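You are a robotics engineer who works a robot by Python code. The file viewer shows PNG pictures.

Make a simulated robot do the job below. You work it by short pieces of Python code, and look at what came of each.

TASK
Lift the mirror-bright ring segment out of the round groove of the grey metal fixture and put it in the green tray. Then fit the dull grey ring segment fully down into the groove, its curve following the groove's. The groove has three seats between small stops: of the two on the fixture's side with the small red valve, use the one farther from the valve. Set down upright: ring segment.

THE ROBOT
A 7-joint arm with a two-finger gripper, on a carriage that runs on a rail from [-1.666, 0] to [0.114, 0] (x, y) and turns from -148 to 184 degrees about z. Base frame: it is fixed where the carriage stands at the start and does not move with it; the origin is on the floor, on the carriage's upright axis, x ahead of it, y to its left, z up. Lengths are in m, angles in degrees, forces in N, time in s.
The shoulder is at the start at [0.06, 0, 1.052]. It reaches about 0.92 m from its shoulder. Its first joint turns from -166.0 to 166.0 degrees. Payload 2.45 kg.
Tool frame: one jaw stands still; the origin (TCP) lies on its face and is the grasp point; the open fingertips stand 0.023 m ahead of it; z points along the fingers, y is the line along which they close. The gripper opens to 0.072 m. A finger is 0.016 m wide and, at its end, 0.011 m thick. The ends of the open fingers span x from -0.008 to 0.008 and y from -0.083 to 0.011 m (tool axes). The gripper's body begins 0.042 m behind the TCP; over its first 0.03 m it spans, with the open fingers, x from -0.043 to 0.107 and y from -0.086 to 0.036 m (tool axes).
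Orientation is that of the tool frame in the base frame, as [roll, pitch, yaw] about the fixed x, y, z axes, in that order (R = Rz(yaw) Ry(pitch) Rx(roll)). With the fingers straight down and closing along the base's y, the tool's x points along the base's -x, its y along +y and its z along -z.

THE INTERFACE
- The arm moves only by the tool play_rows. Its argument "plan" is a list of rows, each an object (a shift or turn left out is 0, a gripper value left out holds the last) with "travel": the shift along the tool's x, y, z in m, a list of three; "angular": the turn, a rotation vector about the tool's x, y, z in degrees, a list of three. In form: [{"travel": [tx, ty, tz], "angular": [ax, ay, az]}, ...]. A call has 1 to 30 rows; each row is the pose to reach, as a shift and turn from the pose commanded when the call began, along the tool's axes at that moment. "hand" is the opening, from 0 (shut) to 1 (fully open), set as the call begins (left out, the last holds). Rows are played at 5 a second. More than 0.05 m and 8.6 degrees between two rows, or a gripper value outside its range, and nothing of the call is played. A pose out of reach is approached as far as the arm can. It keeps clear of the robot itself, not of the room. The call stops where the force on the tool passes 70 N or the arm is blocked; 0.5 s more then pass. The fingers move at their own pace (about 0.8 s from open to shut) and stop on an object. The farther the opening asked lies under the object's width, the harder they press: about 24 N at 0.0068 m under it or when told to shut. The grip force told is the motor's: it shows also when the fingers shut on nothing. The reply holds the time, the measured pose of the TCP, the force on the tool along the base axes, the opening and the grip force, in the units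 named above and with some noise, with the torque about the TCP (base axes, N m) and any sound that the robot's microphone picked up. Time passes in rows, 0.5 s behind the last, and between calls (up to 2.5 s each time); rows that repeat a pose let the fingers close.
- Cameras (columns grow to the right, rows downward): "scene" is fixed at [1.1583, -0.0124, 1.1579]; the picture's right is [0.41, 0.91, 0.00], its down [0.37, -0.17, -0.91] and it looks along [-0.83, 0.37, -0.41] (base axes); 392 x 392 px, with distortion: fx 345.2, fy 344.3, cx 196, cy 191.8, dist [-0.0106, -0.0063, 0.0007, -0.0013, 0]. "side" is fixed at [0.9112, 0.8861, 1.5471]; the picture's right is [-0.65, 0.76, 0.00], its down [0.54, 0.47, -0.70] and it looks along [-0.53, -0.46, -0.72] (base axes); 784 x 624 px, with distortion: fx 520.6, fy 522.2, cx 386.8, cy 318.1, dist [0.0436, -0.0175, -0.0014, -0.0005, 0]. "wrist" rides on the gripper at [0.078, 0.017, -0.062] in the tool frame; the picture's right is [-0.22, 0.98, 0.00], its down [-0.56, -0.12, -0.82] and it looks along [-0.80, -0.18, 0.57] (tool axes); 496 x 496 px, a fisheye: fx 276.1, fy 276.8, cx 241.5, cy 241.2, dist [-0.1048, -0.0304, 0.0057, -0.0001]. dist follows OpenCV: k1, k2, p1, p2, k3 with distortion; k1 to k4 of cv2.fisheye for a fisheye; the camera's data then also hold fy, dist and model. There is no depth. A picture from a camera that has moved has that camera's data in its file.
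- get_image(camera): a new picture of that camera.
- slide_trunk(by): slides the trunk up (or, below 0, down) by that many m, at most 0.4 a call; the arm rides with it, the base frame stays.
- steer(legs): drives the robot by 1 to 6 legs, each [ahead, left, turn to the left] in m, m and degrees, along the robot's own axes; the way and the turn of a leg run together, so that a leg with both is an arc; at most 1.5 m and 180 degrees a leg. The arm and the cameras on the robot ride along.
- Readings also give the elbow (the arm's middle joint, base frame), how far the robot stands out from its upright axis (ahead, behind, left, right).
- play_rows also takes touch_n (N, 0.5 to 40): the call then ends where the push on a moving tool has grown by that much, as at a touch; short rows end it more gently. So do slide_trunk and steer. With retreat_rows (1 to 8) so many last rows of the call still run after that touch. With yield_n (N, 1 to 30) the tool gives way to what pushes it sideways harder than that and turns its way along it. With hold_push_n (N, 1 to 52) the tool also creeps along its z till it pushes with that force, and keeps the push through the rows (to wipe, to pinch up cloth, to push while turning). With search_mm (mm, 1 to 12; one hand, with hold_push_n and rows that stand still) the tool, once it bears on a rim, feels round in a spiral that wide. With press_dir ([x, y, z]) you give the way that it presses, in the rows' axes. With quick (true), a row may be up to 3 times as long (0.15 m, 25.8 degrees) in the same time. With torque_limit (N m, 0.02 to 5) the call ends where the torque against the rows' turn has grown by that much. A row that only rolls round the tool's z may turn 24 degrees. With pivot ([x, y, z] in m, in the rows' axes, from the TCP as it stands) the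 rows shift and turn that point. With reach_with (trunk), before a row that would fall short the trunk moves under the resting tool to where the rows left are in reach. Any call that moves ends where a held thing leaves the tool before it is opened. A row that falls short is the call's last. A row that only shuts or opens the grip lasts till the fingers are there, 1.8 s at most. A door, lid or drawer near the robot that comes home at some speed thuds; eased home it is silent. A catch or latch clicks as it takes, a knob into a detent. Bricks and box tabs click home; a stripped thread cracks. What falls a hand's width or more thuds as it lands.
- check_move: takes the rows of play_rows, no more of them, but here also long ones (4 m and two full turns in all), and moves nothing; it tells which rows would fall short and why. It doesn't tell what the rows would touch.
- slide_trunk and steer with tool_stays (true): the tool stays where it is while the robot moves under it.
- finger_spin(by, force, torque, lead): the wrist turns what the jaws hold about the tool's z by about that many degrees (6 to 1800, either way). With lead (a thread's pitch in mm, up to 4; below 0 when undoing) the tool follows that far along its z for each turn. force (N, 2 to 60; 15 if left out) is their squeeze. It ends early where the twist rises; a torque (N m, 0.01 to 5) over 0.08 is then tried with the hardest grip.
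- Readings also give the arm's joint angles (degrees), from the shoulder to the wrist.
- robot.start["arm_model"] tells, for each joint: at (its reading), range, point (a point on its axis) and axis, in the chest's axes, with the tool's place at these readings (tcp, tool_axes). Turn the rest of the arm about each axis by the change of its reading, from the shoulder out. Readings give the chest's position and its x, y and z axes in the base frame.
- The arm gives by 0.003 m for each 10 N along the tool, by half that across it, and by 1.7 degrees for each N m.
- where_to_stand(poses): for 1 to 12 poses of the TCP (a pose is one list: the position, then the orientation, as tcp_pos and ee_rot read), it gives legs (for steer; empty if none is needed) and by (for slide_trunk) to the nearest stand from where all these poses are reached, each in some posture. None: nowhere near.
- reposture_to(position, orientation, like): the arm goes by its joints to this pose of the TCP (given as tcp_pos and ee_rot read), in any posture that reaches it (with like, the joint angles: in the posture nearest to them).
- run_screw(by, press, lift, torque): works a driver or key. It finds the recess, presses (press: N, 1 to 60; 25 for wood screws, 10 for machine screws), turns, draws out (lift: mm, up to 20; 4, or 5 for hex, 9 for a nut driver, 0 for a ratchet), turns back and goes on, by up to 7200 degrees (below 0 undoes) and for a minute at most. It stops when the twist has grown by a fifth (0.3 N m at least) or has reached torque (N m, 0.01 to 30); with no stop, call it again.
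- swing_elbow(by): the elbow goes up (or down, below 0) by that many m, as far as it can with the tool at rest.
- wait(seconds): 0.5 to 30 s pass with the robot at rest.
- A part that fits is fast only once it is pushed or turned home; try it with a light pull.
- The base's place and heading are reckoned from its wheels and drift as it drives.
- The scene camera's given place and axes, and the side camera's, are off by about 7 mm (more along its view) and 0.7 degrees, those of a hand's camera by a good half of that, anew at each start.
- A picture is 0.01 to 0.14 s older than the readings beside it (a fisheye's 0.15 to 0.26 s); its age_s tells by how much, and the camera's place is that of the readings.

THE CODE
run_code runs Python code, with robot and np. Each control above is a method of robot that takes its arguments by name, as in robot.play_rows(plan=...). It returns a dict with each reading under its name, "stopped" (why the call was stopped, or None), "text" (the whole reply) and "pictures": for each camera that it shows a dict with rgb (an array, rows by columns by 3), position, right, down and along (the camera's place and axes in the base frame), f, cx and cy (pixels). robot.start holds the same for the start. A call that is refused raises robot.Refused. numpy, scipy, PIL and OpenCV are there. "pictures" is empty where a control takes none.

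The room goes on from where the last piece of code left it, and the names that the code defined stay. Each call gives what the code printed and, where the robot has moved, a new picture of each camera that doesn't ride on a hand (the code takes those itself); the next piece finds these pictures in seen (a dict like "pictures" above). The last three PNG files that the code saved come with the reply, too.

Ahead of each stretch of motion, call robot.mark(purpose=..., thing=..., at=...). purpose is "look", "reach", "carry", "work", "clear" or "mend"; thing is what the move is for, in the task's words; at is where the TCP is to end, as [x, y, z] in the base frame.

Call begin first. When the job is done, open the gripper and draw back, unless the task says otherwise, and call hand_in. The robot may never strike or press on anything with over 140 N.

Request:
begin()

```text
The code runs in /workdir/runs/start0.
t: 0.0
tcp_pos: [0.3665, -0.0128, 1.0253]
ee_rot: [-180.0, 0.0, -180.0]
wrist_force: [0.1, 0.0, -0.3]
ft_torque: [0.0, 0.01, 0.0]
finger_gap: 0.0721
gripper_force: 0.0
joint angles: [-0.6, 7.3, -3.2, 137.6, -9.8, 40.7, -13.6]
elbow: [0.1492, -0.0005, 1.4497]
trunk travel left (down, up): [-0.535, 0.055]
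robot x, y, heading: [0.0003, -0.0027, 0.2]
stands out: [0.42, 1.876, 0.271, 0.218]
chest position: [0.0, -0.0004, 1.0517]
chest axes: [[1.0, 0.0, 0.0], [0.0, 1.0, 0.0], [0.0, 0.0, 1.0]]
at 0 s; pictures: scene, side
```

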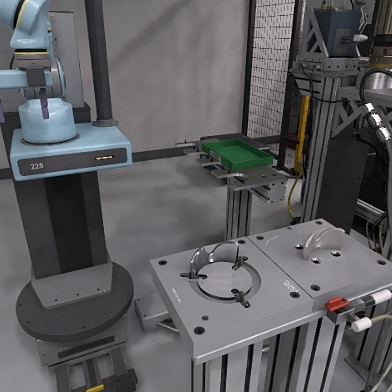

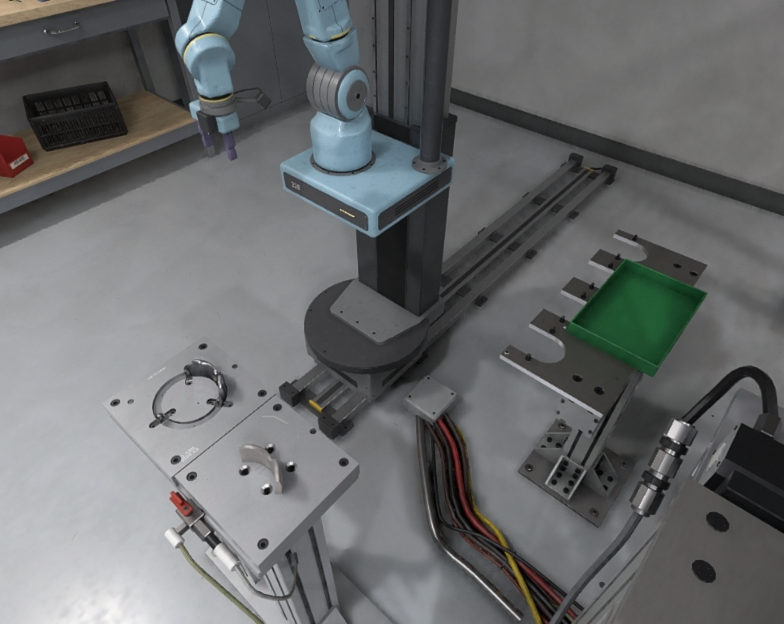

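```python
import cv2, json
from PIL import Image
print(robot.start.keys())
print(robot.start["arm_model"])
P=robot.start["pictures"]
for k,v in P.items():
    print(k,{a:b for a,b in v.items() if a!='rgb'})
def crop(img,x0,y0,x1,y1,s,name):
    c=img[y0:y1,x0:x1]
    c=cv2.resize(c,None,fx=s,fy=s,interpolation=cv2.INTER_CUBIC)
    Image.fromarray(c).save(name)
crop(P['side']['rgb'],90,320,380,600,4,'a.png')
crop(P['scene']['rgb'],140,200,392,380,5,'b.png')
w=robot.get_image(camera='wrist')
print(w['text'])
W=w['pictures']['wrist']
print({a:b for a,b in W.items() if a!='rgb'})
crop(W['rgb'],0,0,496,496,2,'c.png')
```

```text
dict_keys(['stopped', 'text', 't', 'tcp_pos', 'ee_rot', 'wrist_force', 'ft_torque', 'finger_gap', 'gripper_force', 'joint angles', 'elbow', 'trunk travel left (down, up)', 'robot x, y, heading', 'stands out', 'chest position', 'chest axes', 'pictures', 'arm_model'])
{'at': [-0.64, 7.33, -3.19, 137.59, -9.81, 40.75, -13.62], 'range': [[-164.0, 164.0], [-84.0, 118.0], [-147.0, 147.0], [2.0, 147.0], [-164.0, 164.0], [-164.0, 164.0], [-172.0, 172.0]], 'point': [[0.06, 0.0, -0.1684], [0.06, 0.0, 0.0], [0.0755, 0.0002, 0.1208], [0.1497, -0.0011, 0.3977], [0.2406, -0.0055, 0.3348], [0.3671, -0.0124, 0.1545], [0.3671, -0.0124, 0.0845]], 'axis': [[0.0, 0.0, -1.0], [-0.0112, 0.9999, 0.0], [0.1276, 0.0014, 0.9918], [0.0439, 0.999, -0.0071], [0.574, -0.0311, -0.8183], [0.2039, 0.8416, -0.5002], [0.0, 0.0, -1.0]], 'slides': [False, False, False, False, False, False, False], 'tcp': [0.3671, -0.0124, -0.0271], 'tool_axes': [[-1.0, 0.0, 0.0], [0.0, 1.0, 0.0], [0.0, 0.0, -1.0]]}
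scene {'position': array([ 1.1583, -0.0124,  1.1579]), 'right': array([0.4076, 0.9132, 0.    ]), 'down': array([ 0.3746, -0.1672, -0.912 ]), 'along': array([-0.8328,  0.3717, -0.4102]), 'f': 345.2, 'cx': 196.0, 'cy': 191.8, 'fy': 344.3, 'dist': array([-0.0106, -0.0063,  0.0007, -0.0013,  0.    ]), 'model': 'radial', 'age_s': 0.082}
wrist {'position': array([0.2887, 0.0031, 1.0867]), 'right': array([2.188e-01, 9.757e-01, 2.000e-04]), 'down': array([ 0.5598, -0.1258,  0.819 ]), 'along': array([ 0.7992, -0.1791, -0.5738]), 'f': 276.1, 'cx': 241.5, 'cy': 241.2, 'fy': 276.8, 'dist': array([-1.048e-01, -3.040e-02,  5.700e-03, -1.000e-04]), 'model': 'fisheye', 'age_s': 0.183}
side {'position': array([0.9112, 0.8861, 1.5471]), 'right': array([-0.6549,  0.7557,  0.    ]), 'down': array([ 0.5412,  0.4691, -0.6979]), 'along': array([-0.5274, -0.4571, -0.7162]), 'f': 520.6, 'cx': 386.8, 'cy': 318.1, 'fy': 522.2, 'dist': array([ 0.0436, -0.0175, -0.0014, -0.0005,  0.    ]), 'model': 'radial', 'age_s': 0.063}
taken
{'position': array([0.2887, 0.0031, 1.0867]), 'right': array([2.188e-01, 9.757e-01, 2.000e-04]), 'down': array([ 0.5598, -0.1258,  0.819 ]), 'along': array([ 0.7992, -0.1791, -0.5738]), 'f': 276.1, 'cx': 241.5, 'cy': 241.2, 'fy': 276.8, 'dist': array([-1.048e-01, -3.040e-02,  5.700e-03, -1.000e-04]), 'model': 'fisheye', 'age_s': 0.183}
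at 0 s; pictures: a.png, b.png, c.png
```

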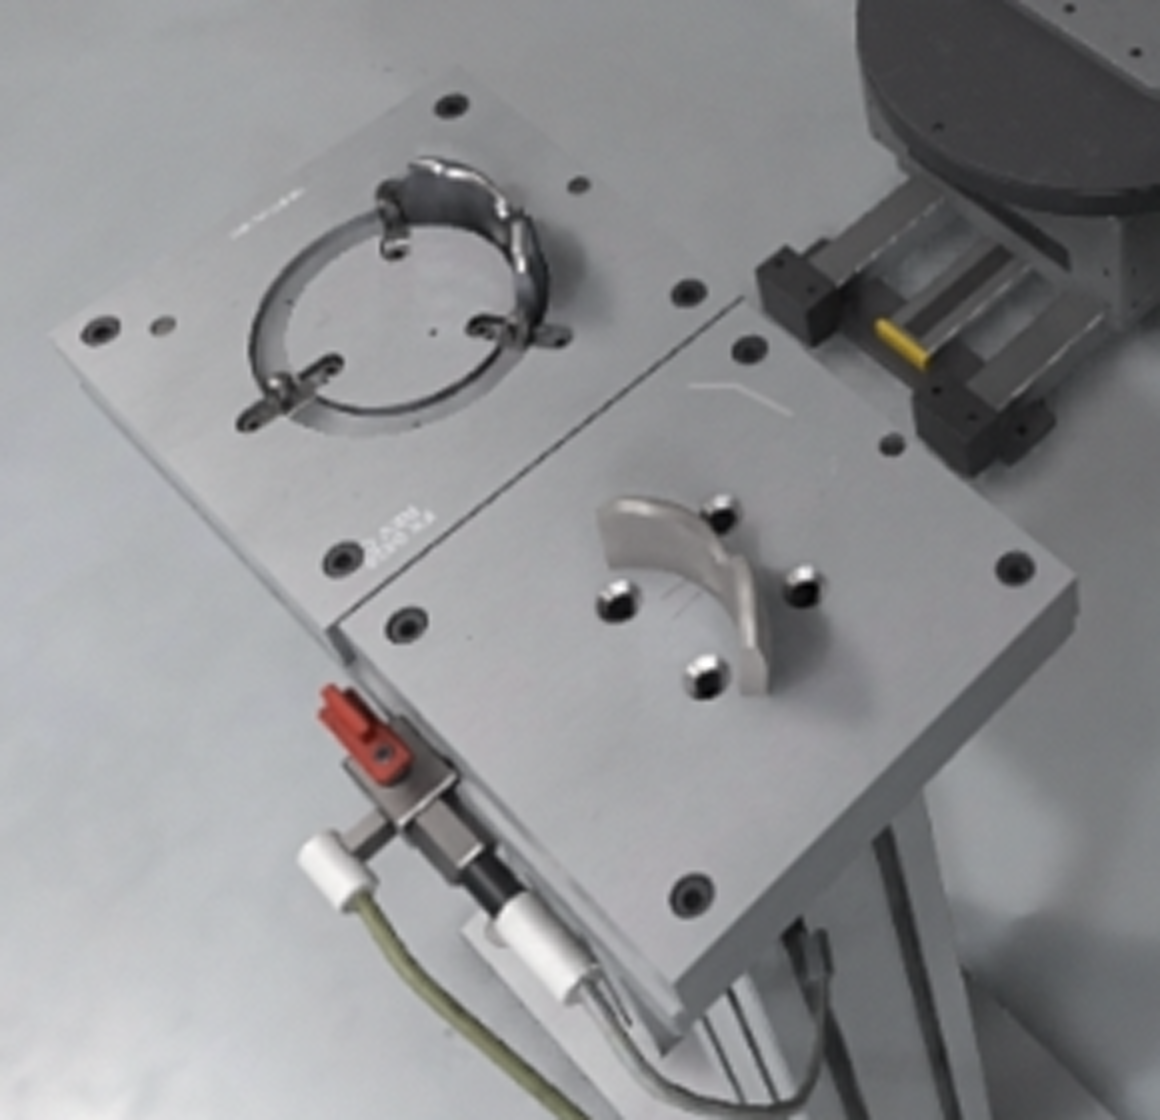

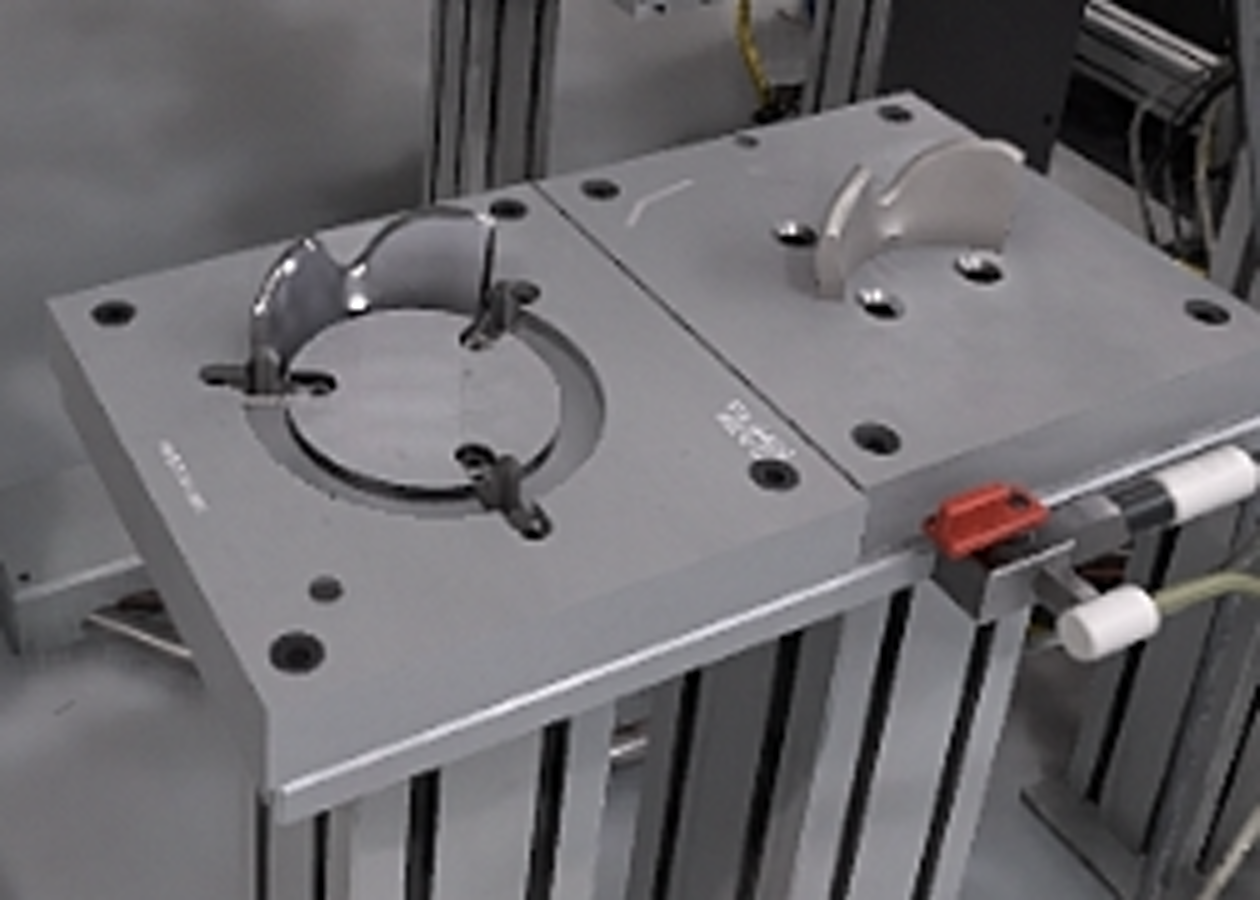

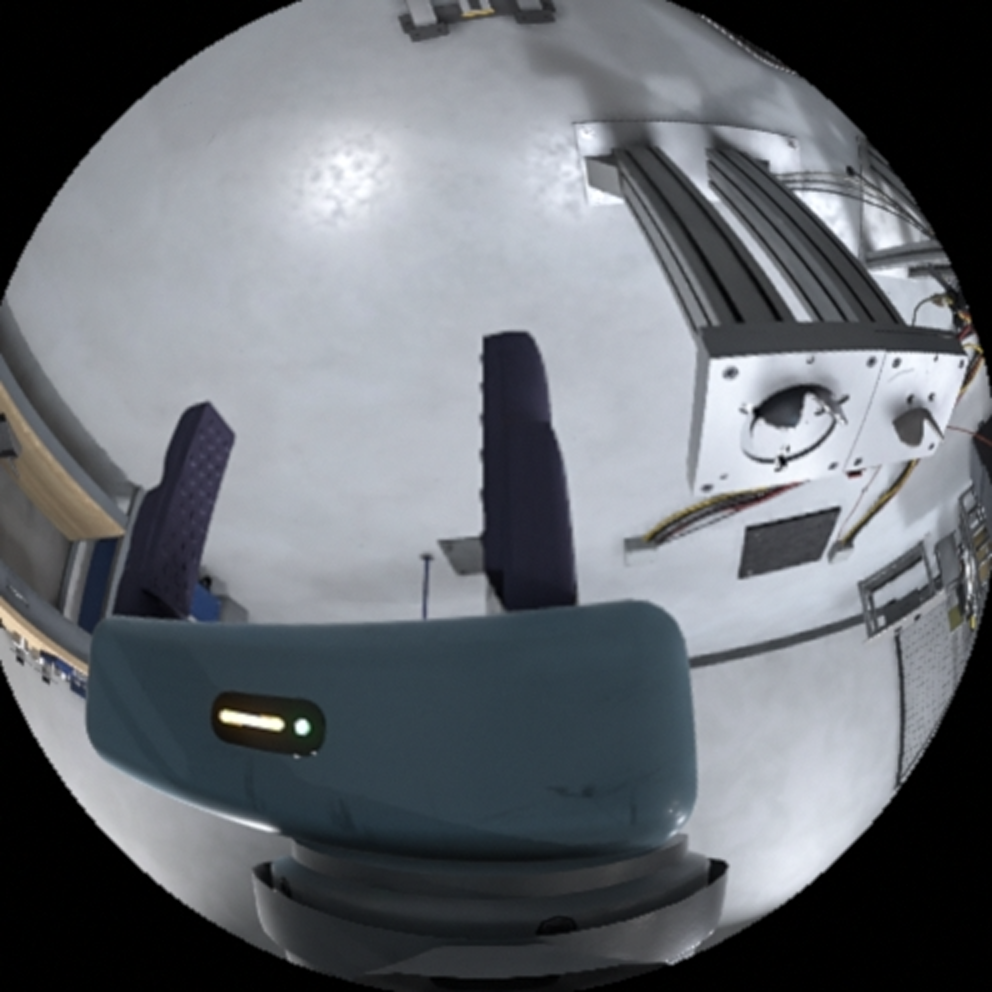

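```python
from scipy.spatial.transform import Rotation as Rot
from scipy.optimize import least_squares
def avgimg(cam,n=8):
    ims=[robot.get_image(camera=cam)['pictures'][cam] for _ in range(n)]
    c=dict(ims[-1]); c['rgb']=np.clip(np.mean([i['rgb'].astype(float) for i in ims],0)+.5,0,255).astype(np.uint8)
    for k in ['position','right','down','along']:
        c[k]=np.mean([i[k] for i in ims],0)
    return c
def KD(c):
    return np.array([[c['f'],0,c['cx']],[0,c['fy'],c['cy']],[0,0,1.]]),np.array(c['dist'],float)
def RC(c):
    M=np.array([c['right'],c['down'],c['along']],float).T
    u,s,vt=np.linalg.svd(M); return u@vt
def ray(c,uv):
    K,D=KD(c); p=np.array(uv,float).reshape(-1,1,2)
    if c['model']=='fisheye':
        q=(p.reshape(-1,2)-[K[0,2],K[1,2]])/[K[0,0],K[1,1]]
        rd=np.linalg.norm(q,axis=1); th=rd.copy()
        for _ in range(30):
            f=th*(1+D[0]*th**2+D[1]*th**4+D[2]*th**6+D[3]*th**8)-rd
            df=1+3*D[0]*th**2+5*D[1]*th**4+7*D[2]*th**6+9*D[3]*th**8
            th-=f/df
        d=np.c_[q/np.maximum(rd,1e-9)[:,None]*np.sin(th)[:,None],np.cos(th)]
    else:
        q=cv2.undistortPoints(p,K,D).reshape(-1,2); d=np.c_[q,np.ones(len(q))]
    d=d@RC(c).T; d/=np.linalg.norm(d,axis=1)[:,None]
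    return d if np.ndim(uv)>1 else d[0]
def proj(c,X):
    K,D=KD(c); Y=(np.array(X,float).reshape(-1,3)-c['position'])@RC(c)
    if c['model']=='fisheye':
        r=np.hypot(Y[:,0],Y[:,1]); th=np.arctan2(r,Y[:,2])
        td=th*(1+D[0]*th**2+D[1]*th**4+D[2]*th**6+D[3]*th**8)
        uv=Y[:,:2]/np.maximum(r,1e-12)[:,None]*td[:,None]*[K[0,0],K[1,1]]+[K[0,2],K[1,2]]
    else:
        uv=cv2.projectPoints(Y,np.zeros(3),np.zeros(3),K,D)[0].reshape(-1,2)
    return uv if np.ndim(X)>1 else uv[0]
def tri(obs):
    A=np.zeros((3,3));b=np.zeros(3)
    for c,uv in obs:
        d=ray(c,uv);M=np.eye(3)-np.outer(d,d);A+=M;b+=M@c['position']
    X=np.linalg.solve(A,b)
    return X,[np.round(proj(c,X)-uv,1) for c,uv in obs]
def onz(c,uv,z):
    d=ray(c,uv)
    if d.ndim==1: return c['position']+d*(z-c['position'][2])/d[2]
    return c['position']+d*((z-c['position'][2])/d[:,2])[:,None]
def gcrop(c,x0,y0,x1,y1,s,name,pts=None,step=10,gamma=1,lines=None):
    img=c['rgb'] if isinstance(c,dict) else c
    im=cv2.resize(img[y0:y1,x0:x1],None,fx=s,fy=s,interpolation=cv2.INTER_CUBIC)
    if gamma!=1: im=(255*(im/255.)**gamma).astype(np.uint8)
    im=np.ascontiguousarray(im)
    T=lambda p:(int(round((p[0]-x0+.5)*s-.5)),int(round((p[1]-y0+.5)*s-.5)))
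    if step:
        for x in range(-(-x0//step)*step,x1,step):
            X=T((x,0))[0]; cv2.line(im,(X,0),(X,8),(255,255,0),1); cv2.putText(im,str(x),(X-12,20),0,.35,(255,255,0),1)
        for y in range(-(-y0//step)*step,y1,step):
            Y=T((0,y))[1]; cv2.line(im,(0,Y),(8,Y),(255,255,0),1); cv2.putText(im,str(y),(10,Y+4),0,.35,(255,255,0),1)
    if pts is not None:
        for p in pts: cv2.circle(im,T(p),2,(255,0,0),-1)
    if lines is not None:
        cols=[(255,0,0),(0,255,0),(0,128,255),(255,0,255),(255,255,0),(0,255,255)]
        for i,L in enumerate(lines): cv2.polylines(im,[np.array([T(p) for p in L],np.int32)],False,cols[i%6],1,cv2.LINE_AA)
    Image.fromarray(im).save(name)
S0=avgimg('side');C0=avgimg('scene');W0=avgimg('wrist')
sa=lambda x,y:((x+.5)/4-.5+90,(y+.5)/4-.5+320)
sb=lambda x,y:((x+.5)/5-.5+140,(y+.5)/5-.5+200)
sc=lambda x,y:((x+.5)/2-.5,(y+.5)/2-.5)
feat={'h1':((451,105),(113,313),(730,373)),'h2':((688,293),(508,208),(872,362)),'h3':((100,330),(297,652),(707,488)),'h4':((343,560),(773,475),(833,465)),
'h5':((749,350),(600,189),(895,362)),'h6':((1015,568),(896,114),(935,362)),'h7':((406,625),(876,438),(857,461)),'h8':((691,896),(1206,312),None),'p3':((162,325),(325,589),None),'p6':((891,444),(746,141),None),'valve':((384,753),(1018,499),None)}
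for k,(a,b,c) in feat.items():
    X,e=tri([(S0,sa(*a)),(C0,sb(*b))]);print(k,X.round(4),e, None if c is None else (proj(W0,X)-sc(*c)).round(1))
gcrop(S0,140,345,245,440,10,'a.png')
gcrop(C0,175,230,275,315,11,'b.png')
gcrop(W0,340,160,490,260,7,'c.png')
```

```text
h1 [0.6293 0.1537 0.7594] [array([ 0.1, -1. ]), array([0.7, 0.7])] [1.8 0.4]
h2 [0.626  0.3324 0.7586] [array([ 0.2, -1.2]), array([0.7, 0.7])] [1.  0.4]
h3 [0.812  0.1486 0.7591] [array([ 0.3, -1. ]), array([0.9, 0.9])] [1.  0.2]
h4 [0.8059 0.3296 0.7569] [array([ 0.5, -1.3]), array([1. , 0.9])] [0.6 0.2]
h5 [0.6281 0.3775 0.758 ] [array([ 0.2, -1.2]), array([0.7, 0.7])] [1.7 0.7]
h6 [0.6269 0.5443 0.7569] [array([ 0.2, -1.1]), array([0.6, 0.5])] [13.7  1.1]
h7 [0.8059 0.3745 0.7573] [array([ 0.5, -1.4]), array([1.1, 0.9])] [0.9 0.3]
h8 [0.7997 0.546  0.756 ] [array([ 0.6, -1.7]), array([1.1, 0.7])] None
p3 [0.7925 0.167  0.7591] [array([ 0.3, -1. ]), array([0.8, 0.9])] None
p6 [0.62   0.4621 0.7579] [array([ 0.2, -1.1]), array([0.6, 0.6])] None
valve [0.8414 0.4075 0.7467] [array([ 0.6, -1.4]), array([1.1, 0.9])] None
at 0 s; pictures: a.png, b.png, c.png
```

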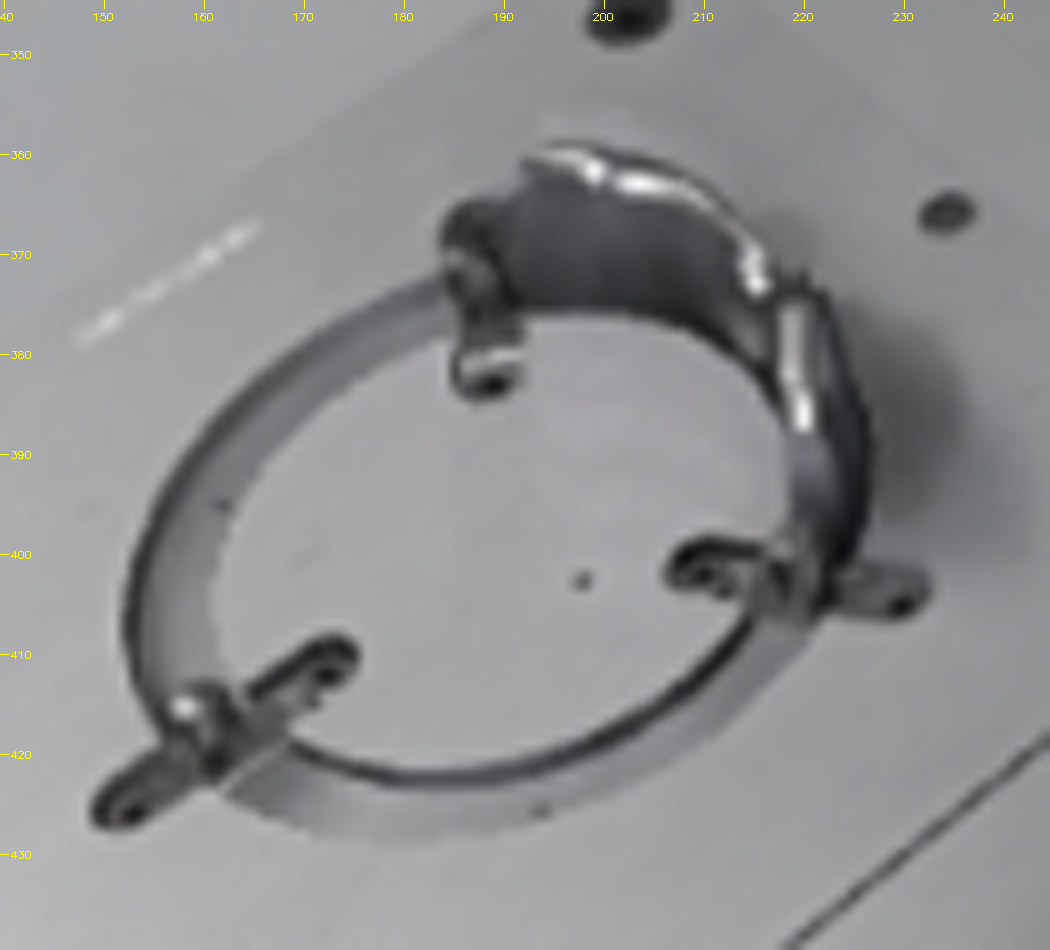

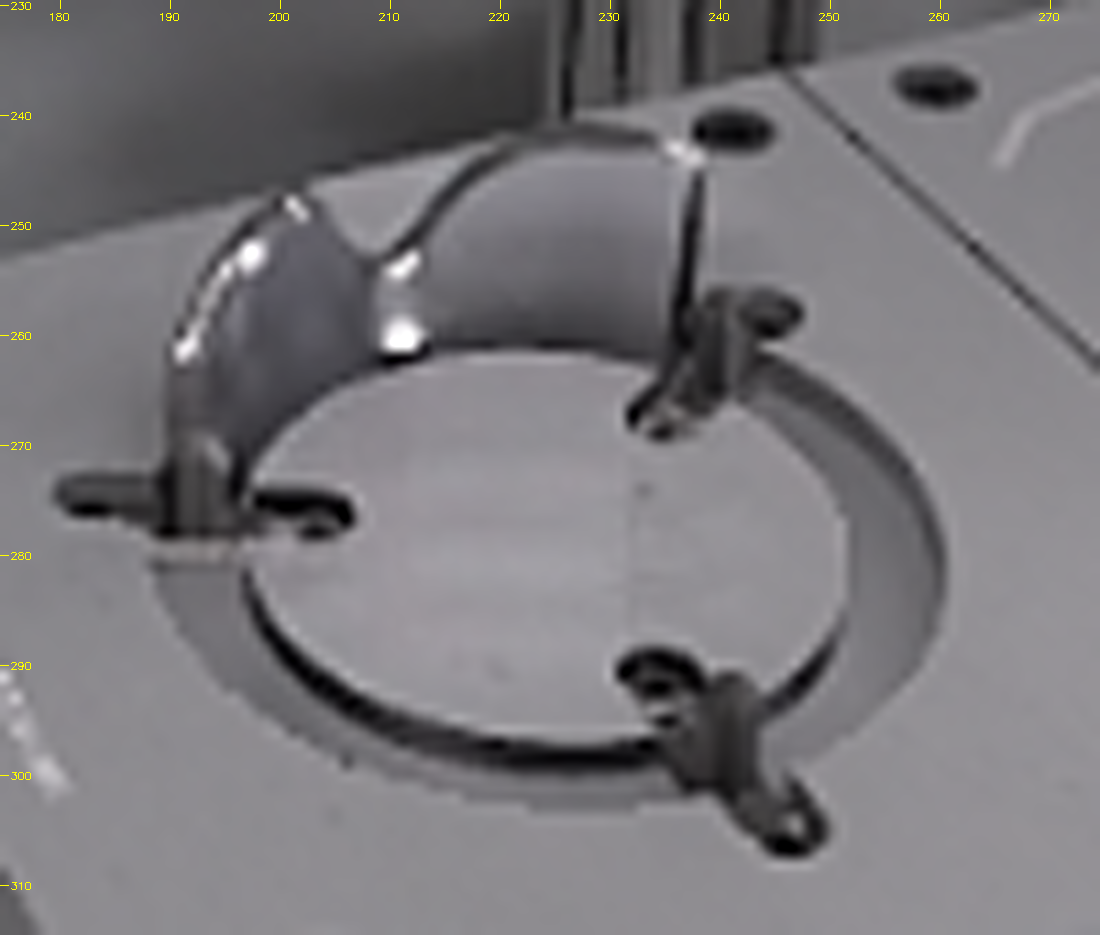

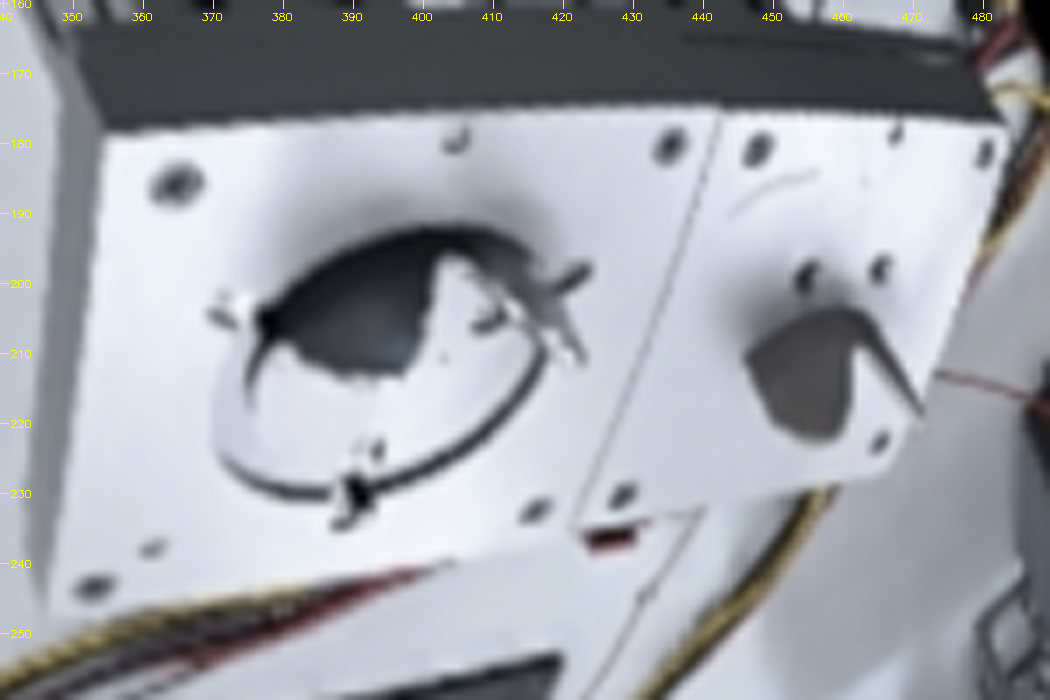

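```python
def rect(c,x0,x1,y0,y1,z,res=0.0002,name=None,lines=None,step=0.02):
    # picture: x (base) to right, y (base) up
    xs=np.arange(x0,x1,res);ys=np.arange(y1,y0,-res)
    X,Y=np.meshgrid(xs,ys);uv=proj(c,np.c_[X.ravel(),Y.ravel(),np.full(X.size,z)]).astype(np.float32)
    im=cv2.remap(c['rgb'],uv[:,0].reshape(X.shape),uv[:,1].reshape(X.shape),cv2.INTER_CUBIC)
    T=lambda p:(int(round((p[0]-x0)/res)),int(round((y1-p[1])/res)))
    for x in np.arange(np.ceil(x0/step)*step,x1,step):
        u=T((x,0))[0];cv2.line(im,(u,0),(u,10),(255,255,0),1);cv2.putText(im,'%.2f'%x,(u-14,22),0,.4,(255,255,0),1)
    for y in np.arange(np.ceil(y0/step)*step,y1,step):
        v=T((0,y))[1];cv2.line(im,(0,v),(10,v),(255,255,0),1);cv2.putText(im,'%.2f'%y,(12,v+4),0,.4,(255,255,0),1)
    if lines is not None:
        cols=[(255,0,0),(0,255,0),(0,128,255),(255,0,255),(255,255,0),(0,255,255)]
        for i,L in enumerate(lines): cv2.polylines(im,[np.array([T(p) for p in L],np.int32)],False,cols[i%6],1,cv2.LINE_AA)
    if name: Image.fromarray(im).save(name)
    return im
a=rect(S0,.62,.82,.14,.34,.758,.00025);b=rect(C0,.62,.82,.14,.34,.758,.00025)
Image.fromarray(np.hstack([a,b])).save('a.png')
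gcrop(S0,225,430,310,505,12,'b.png')
gcrop(C0,288,218,356,272,15,'c.png')
```

```text
at 0 s; pictures: a.png, b.png, c.png
```

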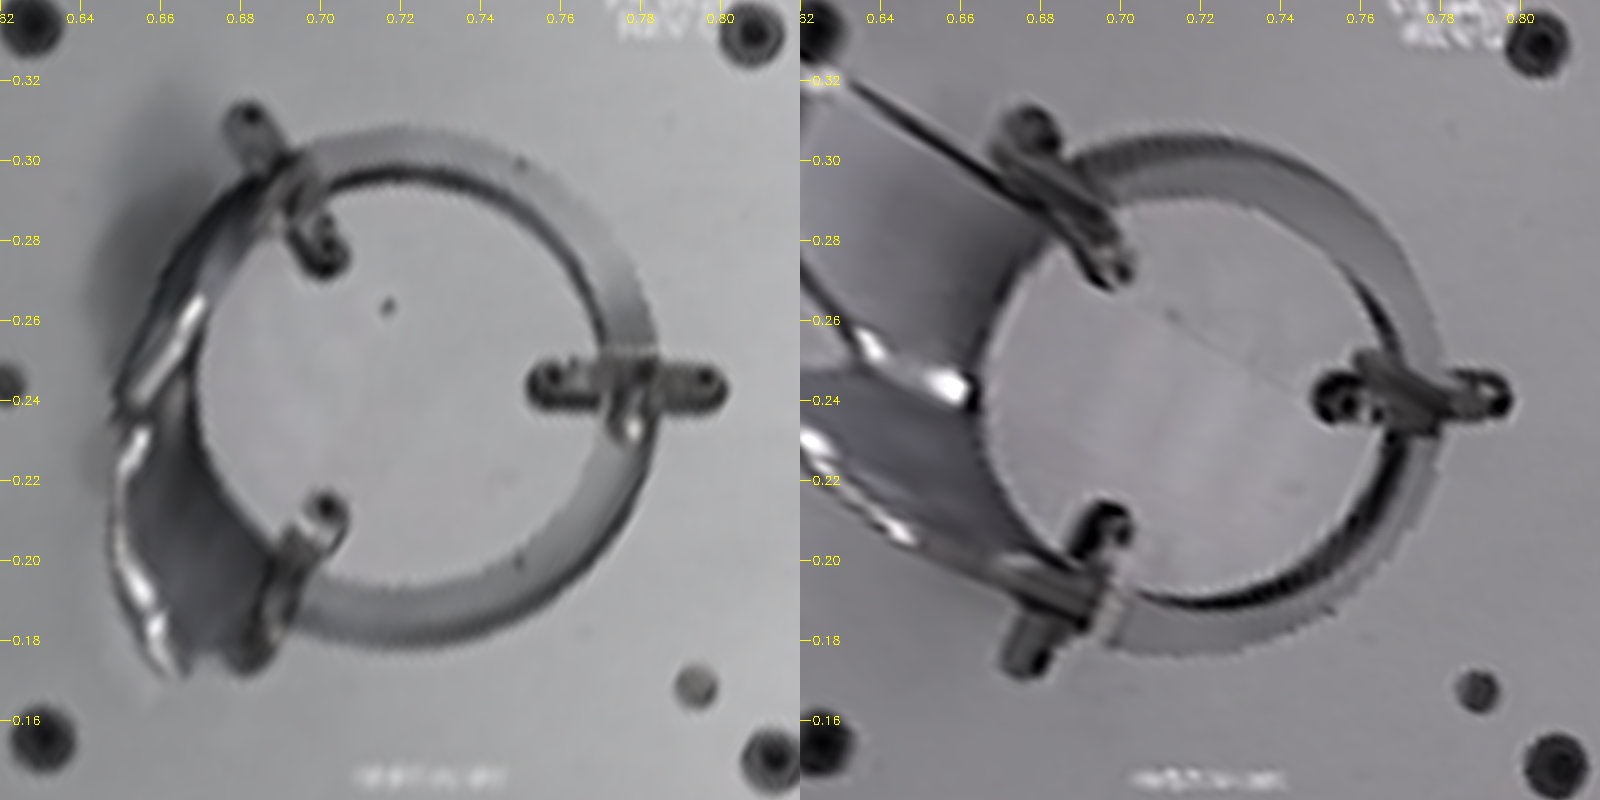

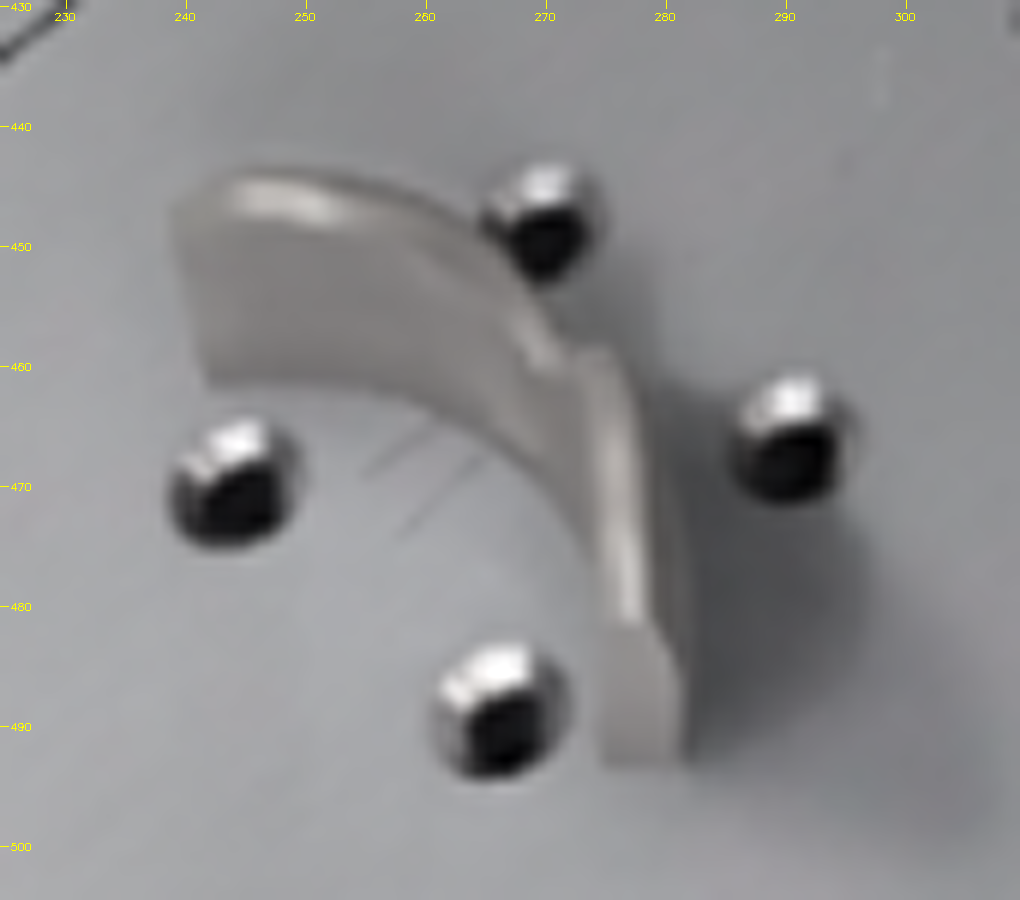

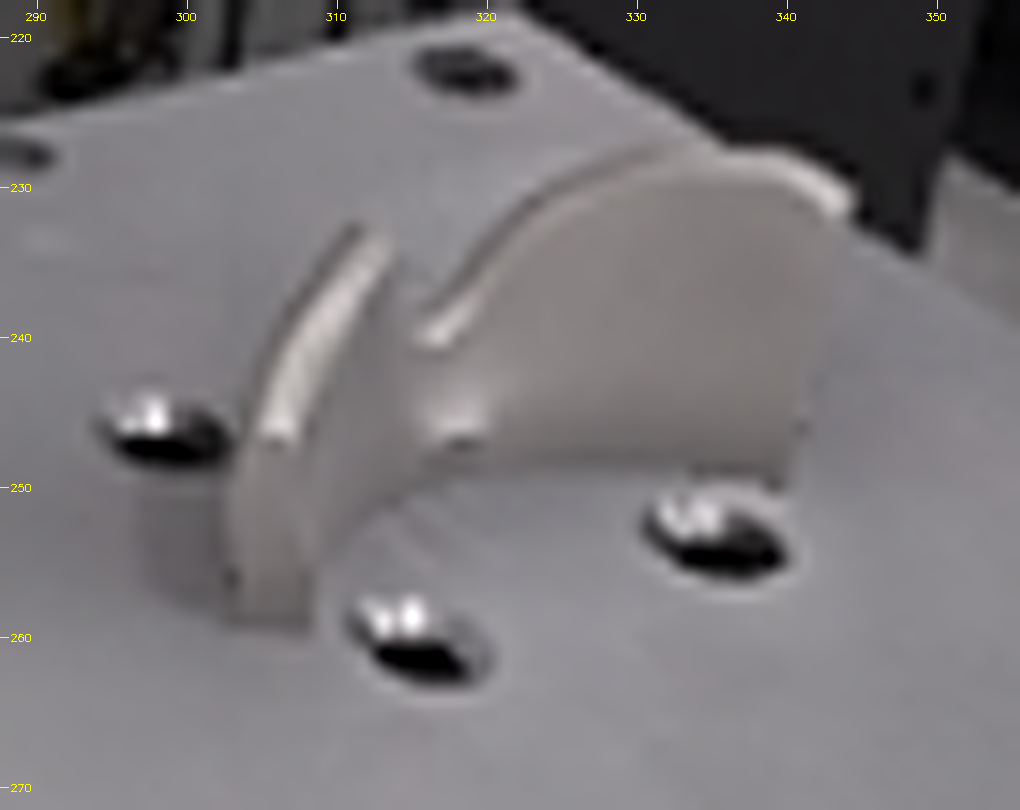

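```python
a=rect(S0,.62,.82,.36,.56,.757,.00025);b=rect(C0,.62,.82,.36,.56,.757,.00025)
Image.fromarray(np.hstack([a,b])).save('a.png')
gcrop(S0,490,220,730,430,5,'b.png',step=20)
gcrop(C0,165,115,305,215,8,'c.png')
for k,(a,b) in {'endA_in_bot':((241.7,461.7),(308.2,259.8)),'endB_in_bot':((274.5,493.3),(340,250)),'endA_top':((239,446.5),(306.5,246.5)),'endB_top':((277,481),(344,231.3)),'notch':((271,460),(316,240))}.items():
    X,e=tri([(S0,a),(C0,b)]);print(k,X.round(4),e)
```

```text
endA_in_bot [0.7377 0.4174 0.7589] [array([ 0.3, -1.1]), array([0.7, 0.6])]
endB_in_bot [0.7378 0.5006 0.7586] [array([ 0.5, -1.4]), array([0.9, 0.7])]
endA_top [0.7317 0.4114 0.7892] [array([-0.,  0.]), array([-0., -0.])]
endB_top [0.7315 0.5079 0.7982] [array([ 0.3, -1.1]), array([0.7, 0.5])]
notch [0.7081 0.4607 0.7758] [array([ 0.4, -1.4]), array([0.9, 0.7])]
at 0 s; pictures: a.png, b.png, c.png
```

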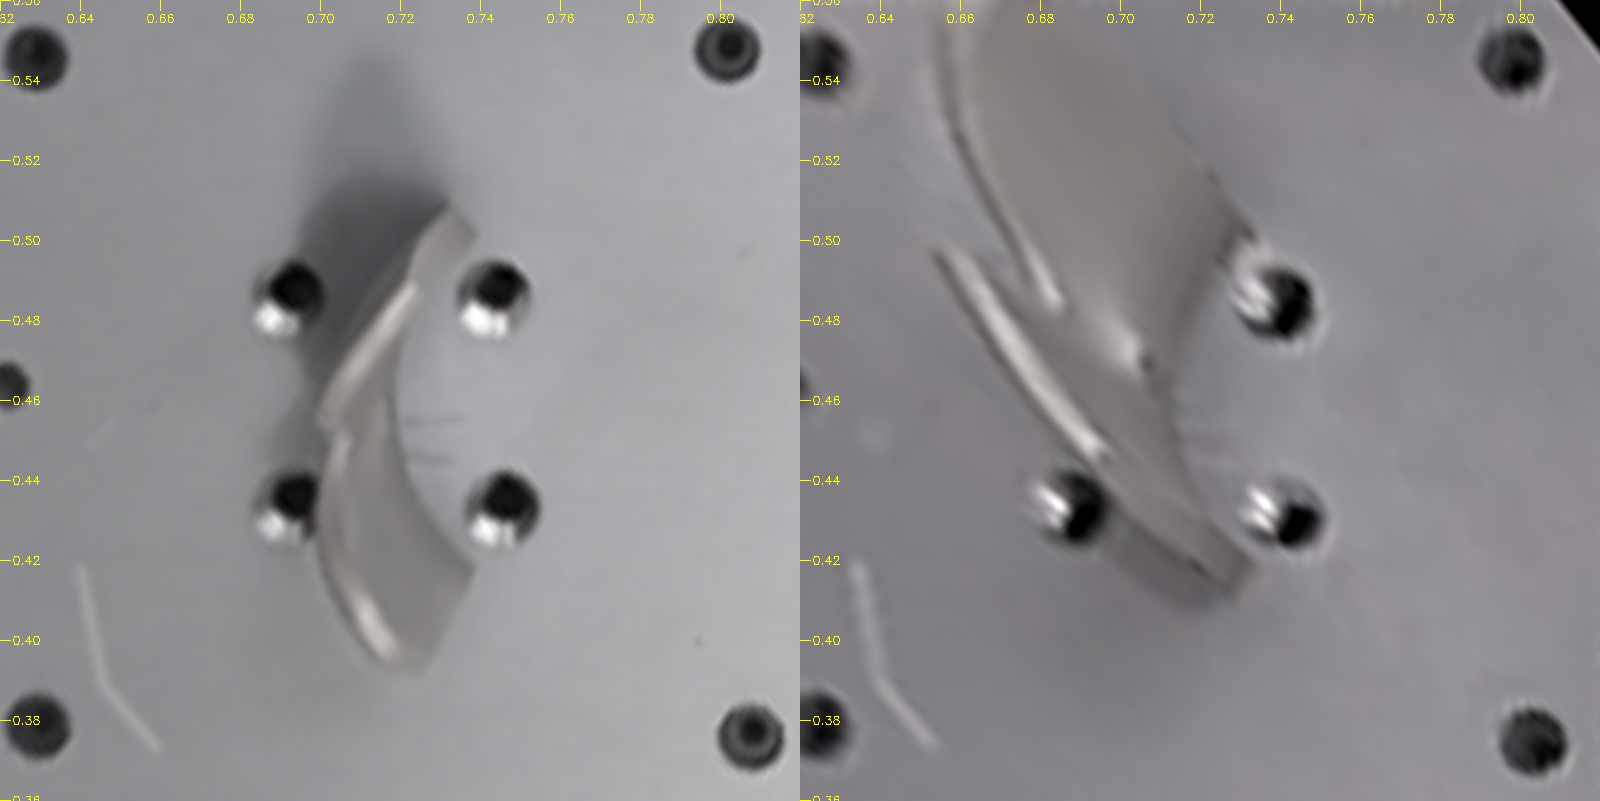

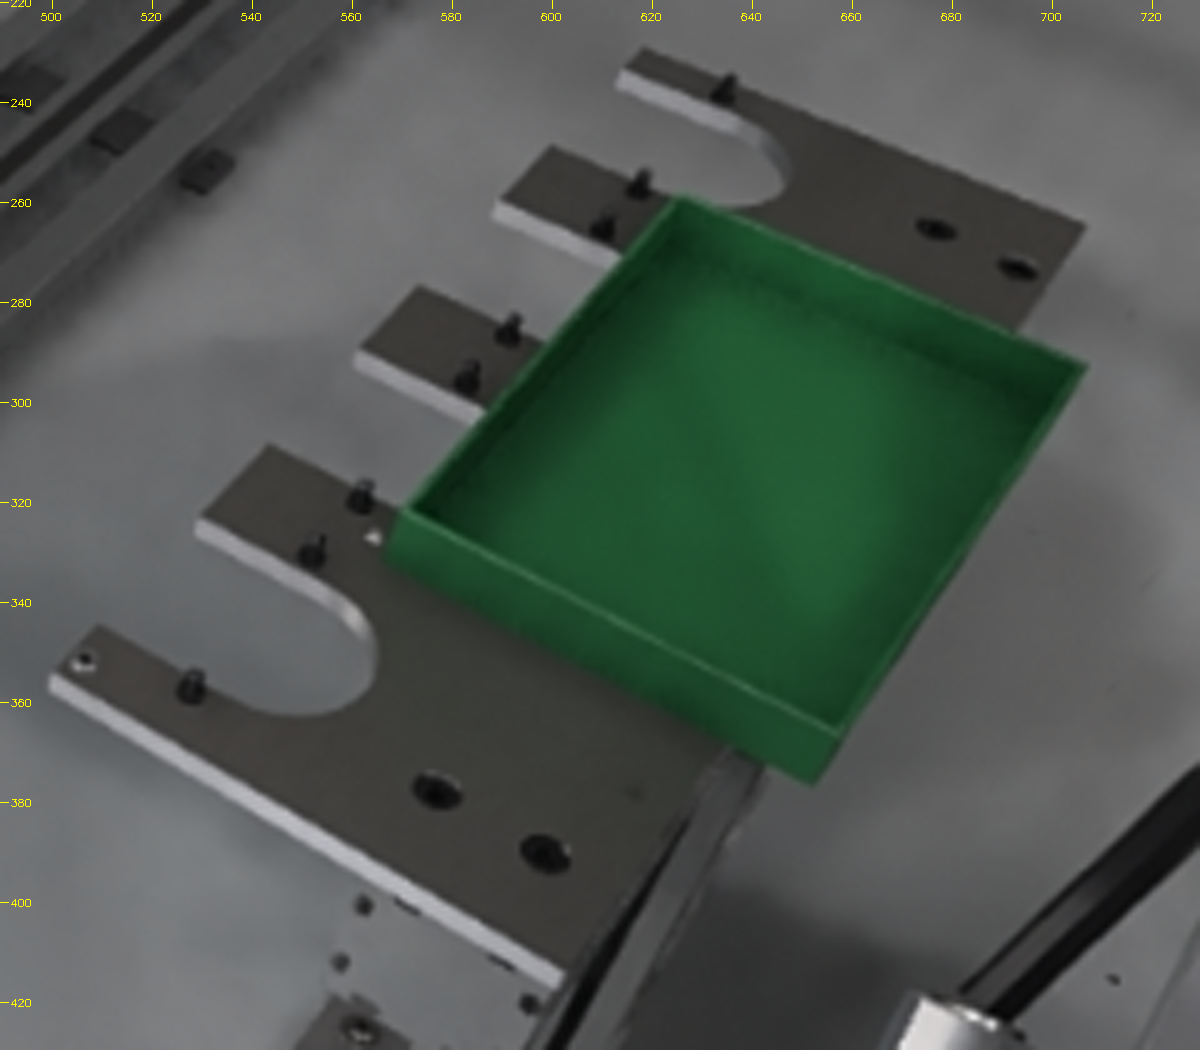

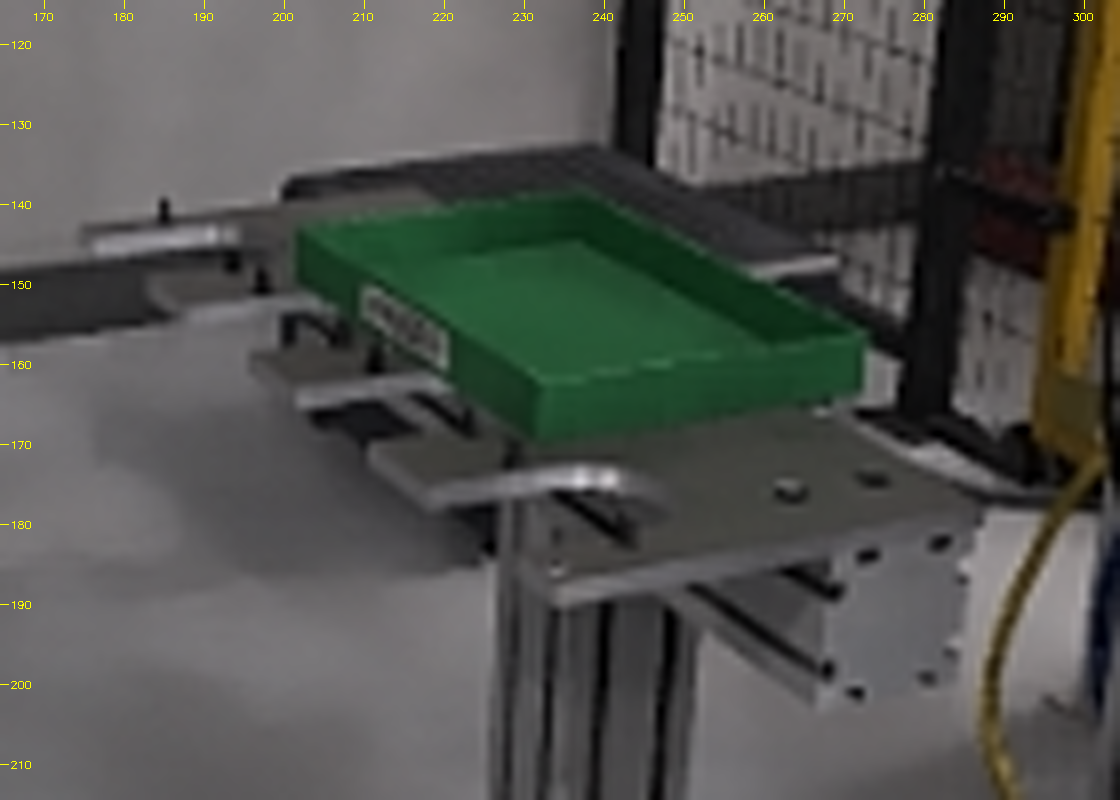

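```python
for k,(a,b) in {'t_far_r':((625.5,258.7),(201.7,143.2)),'t_far_l':((707,292.6),(237.5,138.2)),'t_near_l':((657.5,366.8),(273,156)),'t_near_r':((570.5,321.7),(232,162.3)),'b_near_r':((566.5,331),(232,170)),'b_near_l':((652,376.5),(272.3,163.5)),'hole1':((577,377.7),(263.3,175.7)),'hole2':((598.6,390.3),(273.7,174.3))}.items():
    X,e=tri([(S0,a),(C0,b)]);print(k,X.round(4),e)
gcrop(C0,0,0,392,392,3,'a.png',step=20)
gcrop(S0,392,200,784,624,3,'b.png',step=20)
```

```text
t_far_r [-0.2793  0.6614  0.6943] [array([-0. , -1.5]), array([0.5, 0.6])]
t_far_l [-0.2804  0.8583  0.6961] [array([ 0. , -1.8]), array([0.5, 0.7])]
t_near_l [0.017  0.8578 0.6941] [array([ 0. , -1.7]), array([0.5, 0.6])]
t_near_r [0.0133 0.6606 0.6924] [array([ 0. , -1.6]), array([0.6, 0.7])]
b_near_r [0.0152 0.6602 0.6608] [array([ 0., -1.]), array([0.4, 0.4])]
b_near_l [0.0159 0.8584 0.6602] [array([ 0. , -1.4]), array([0.5, 0.5])]
hole1 [0.1227 0.7403 0.6608] [array([ 0.1, -1.7]), array([0.6, 0.7])]
hole2 [0.1228 0.7893 0.6592] [array([ 0.1, -1.6]), array([0.6, 0.6])]
at 0 s; pictures: a.png, b.png
```

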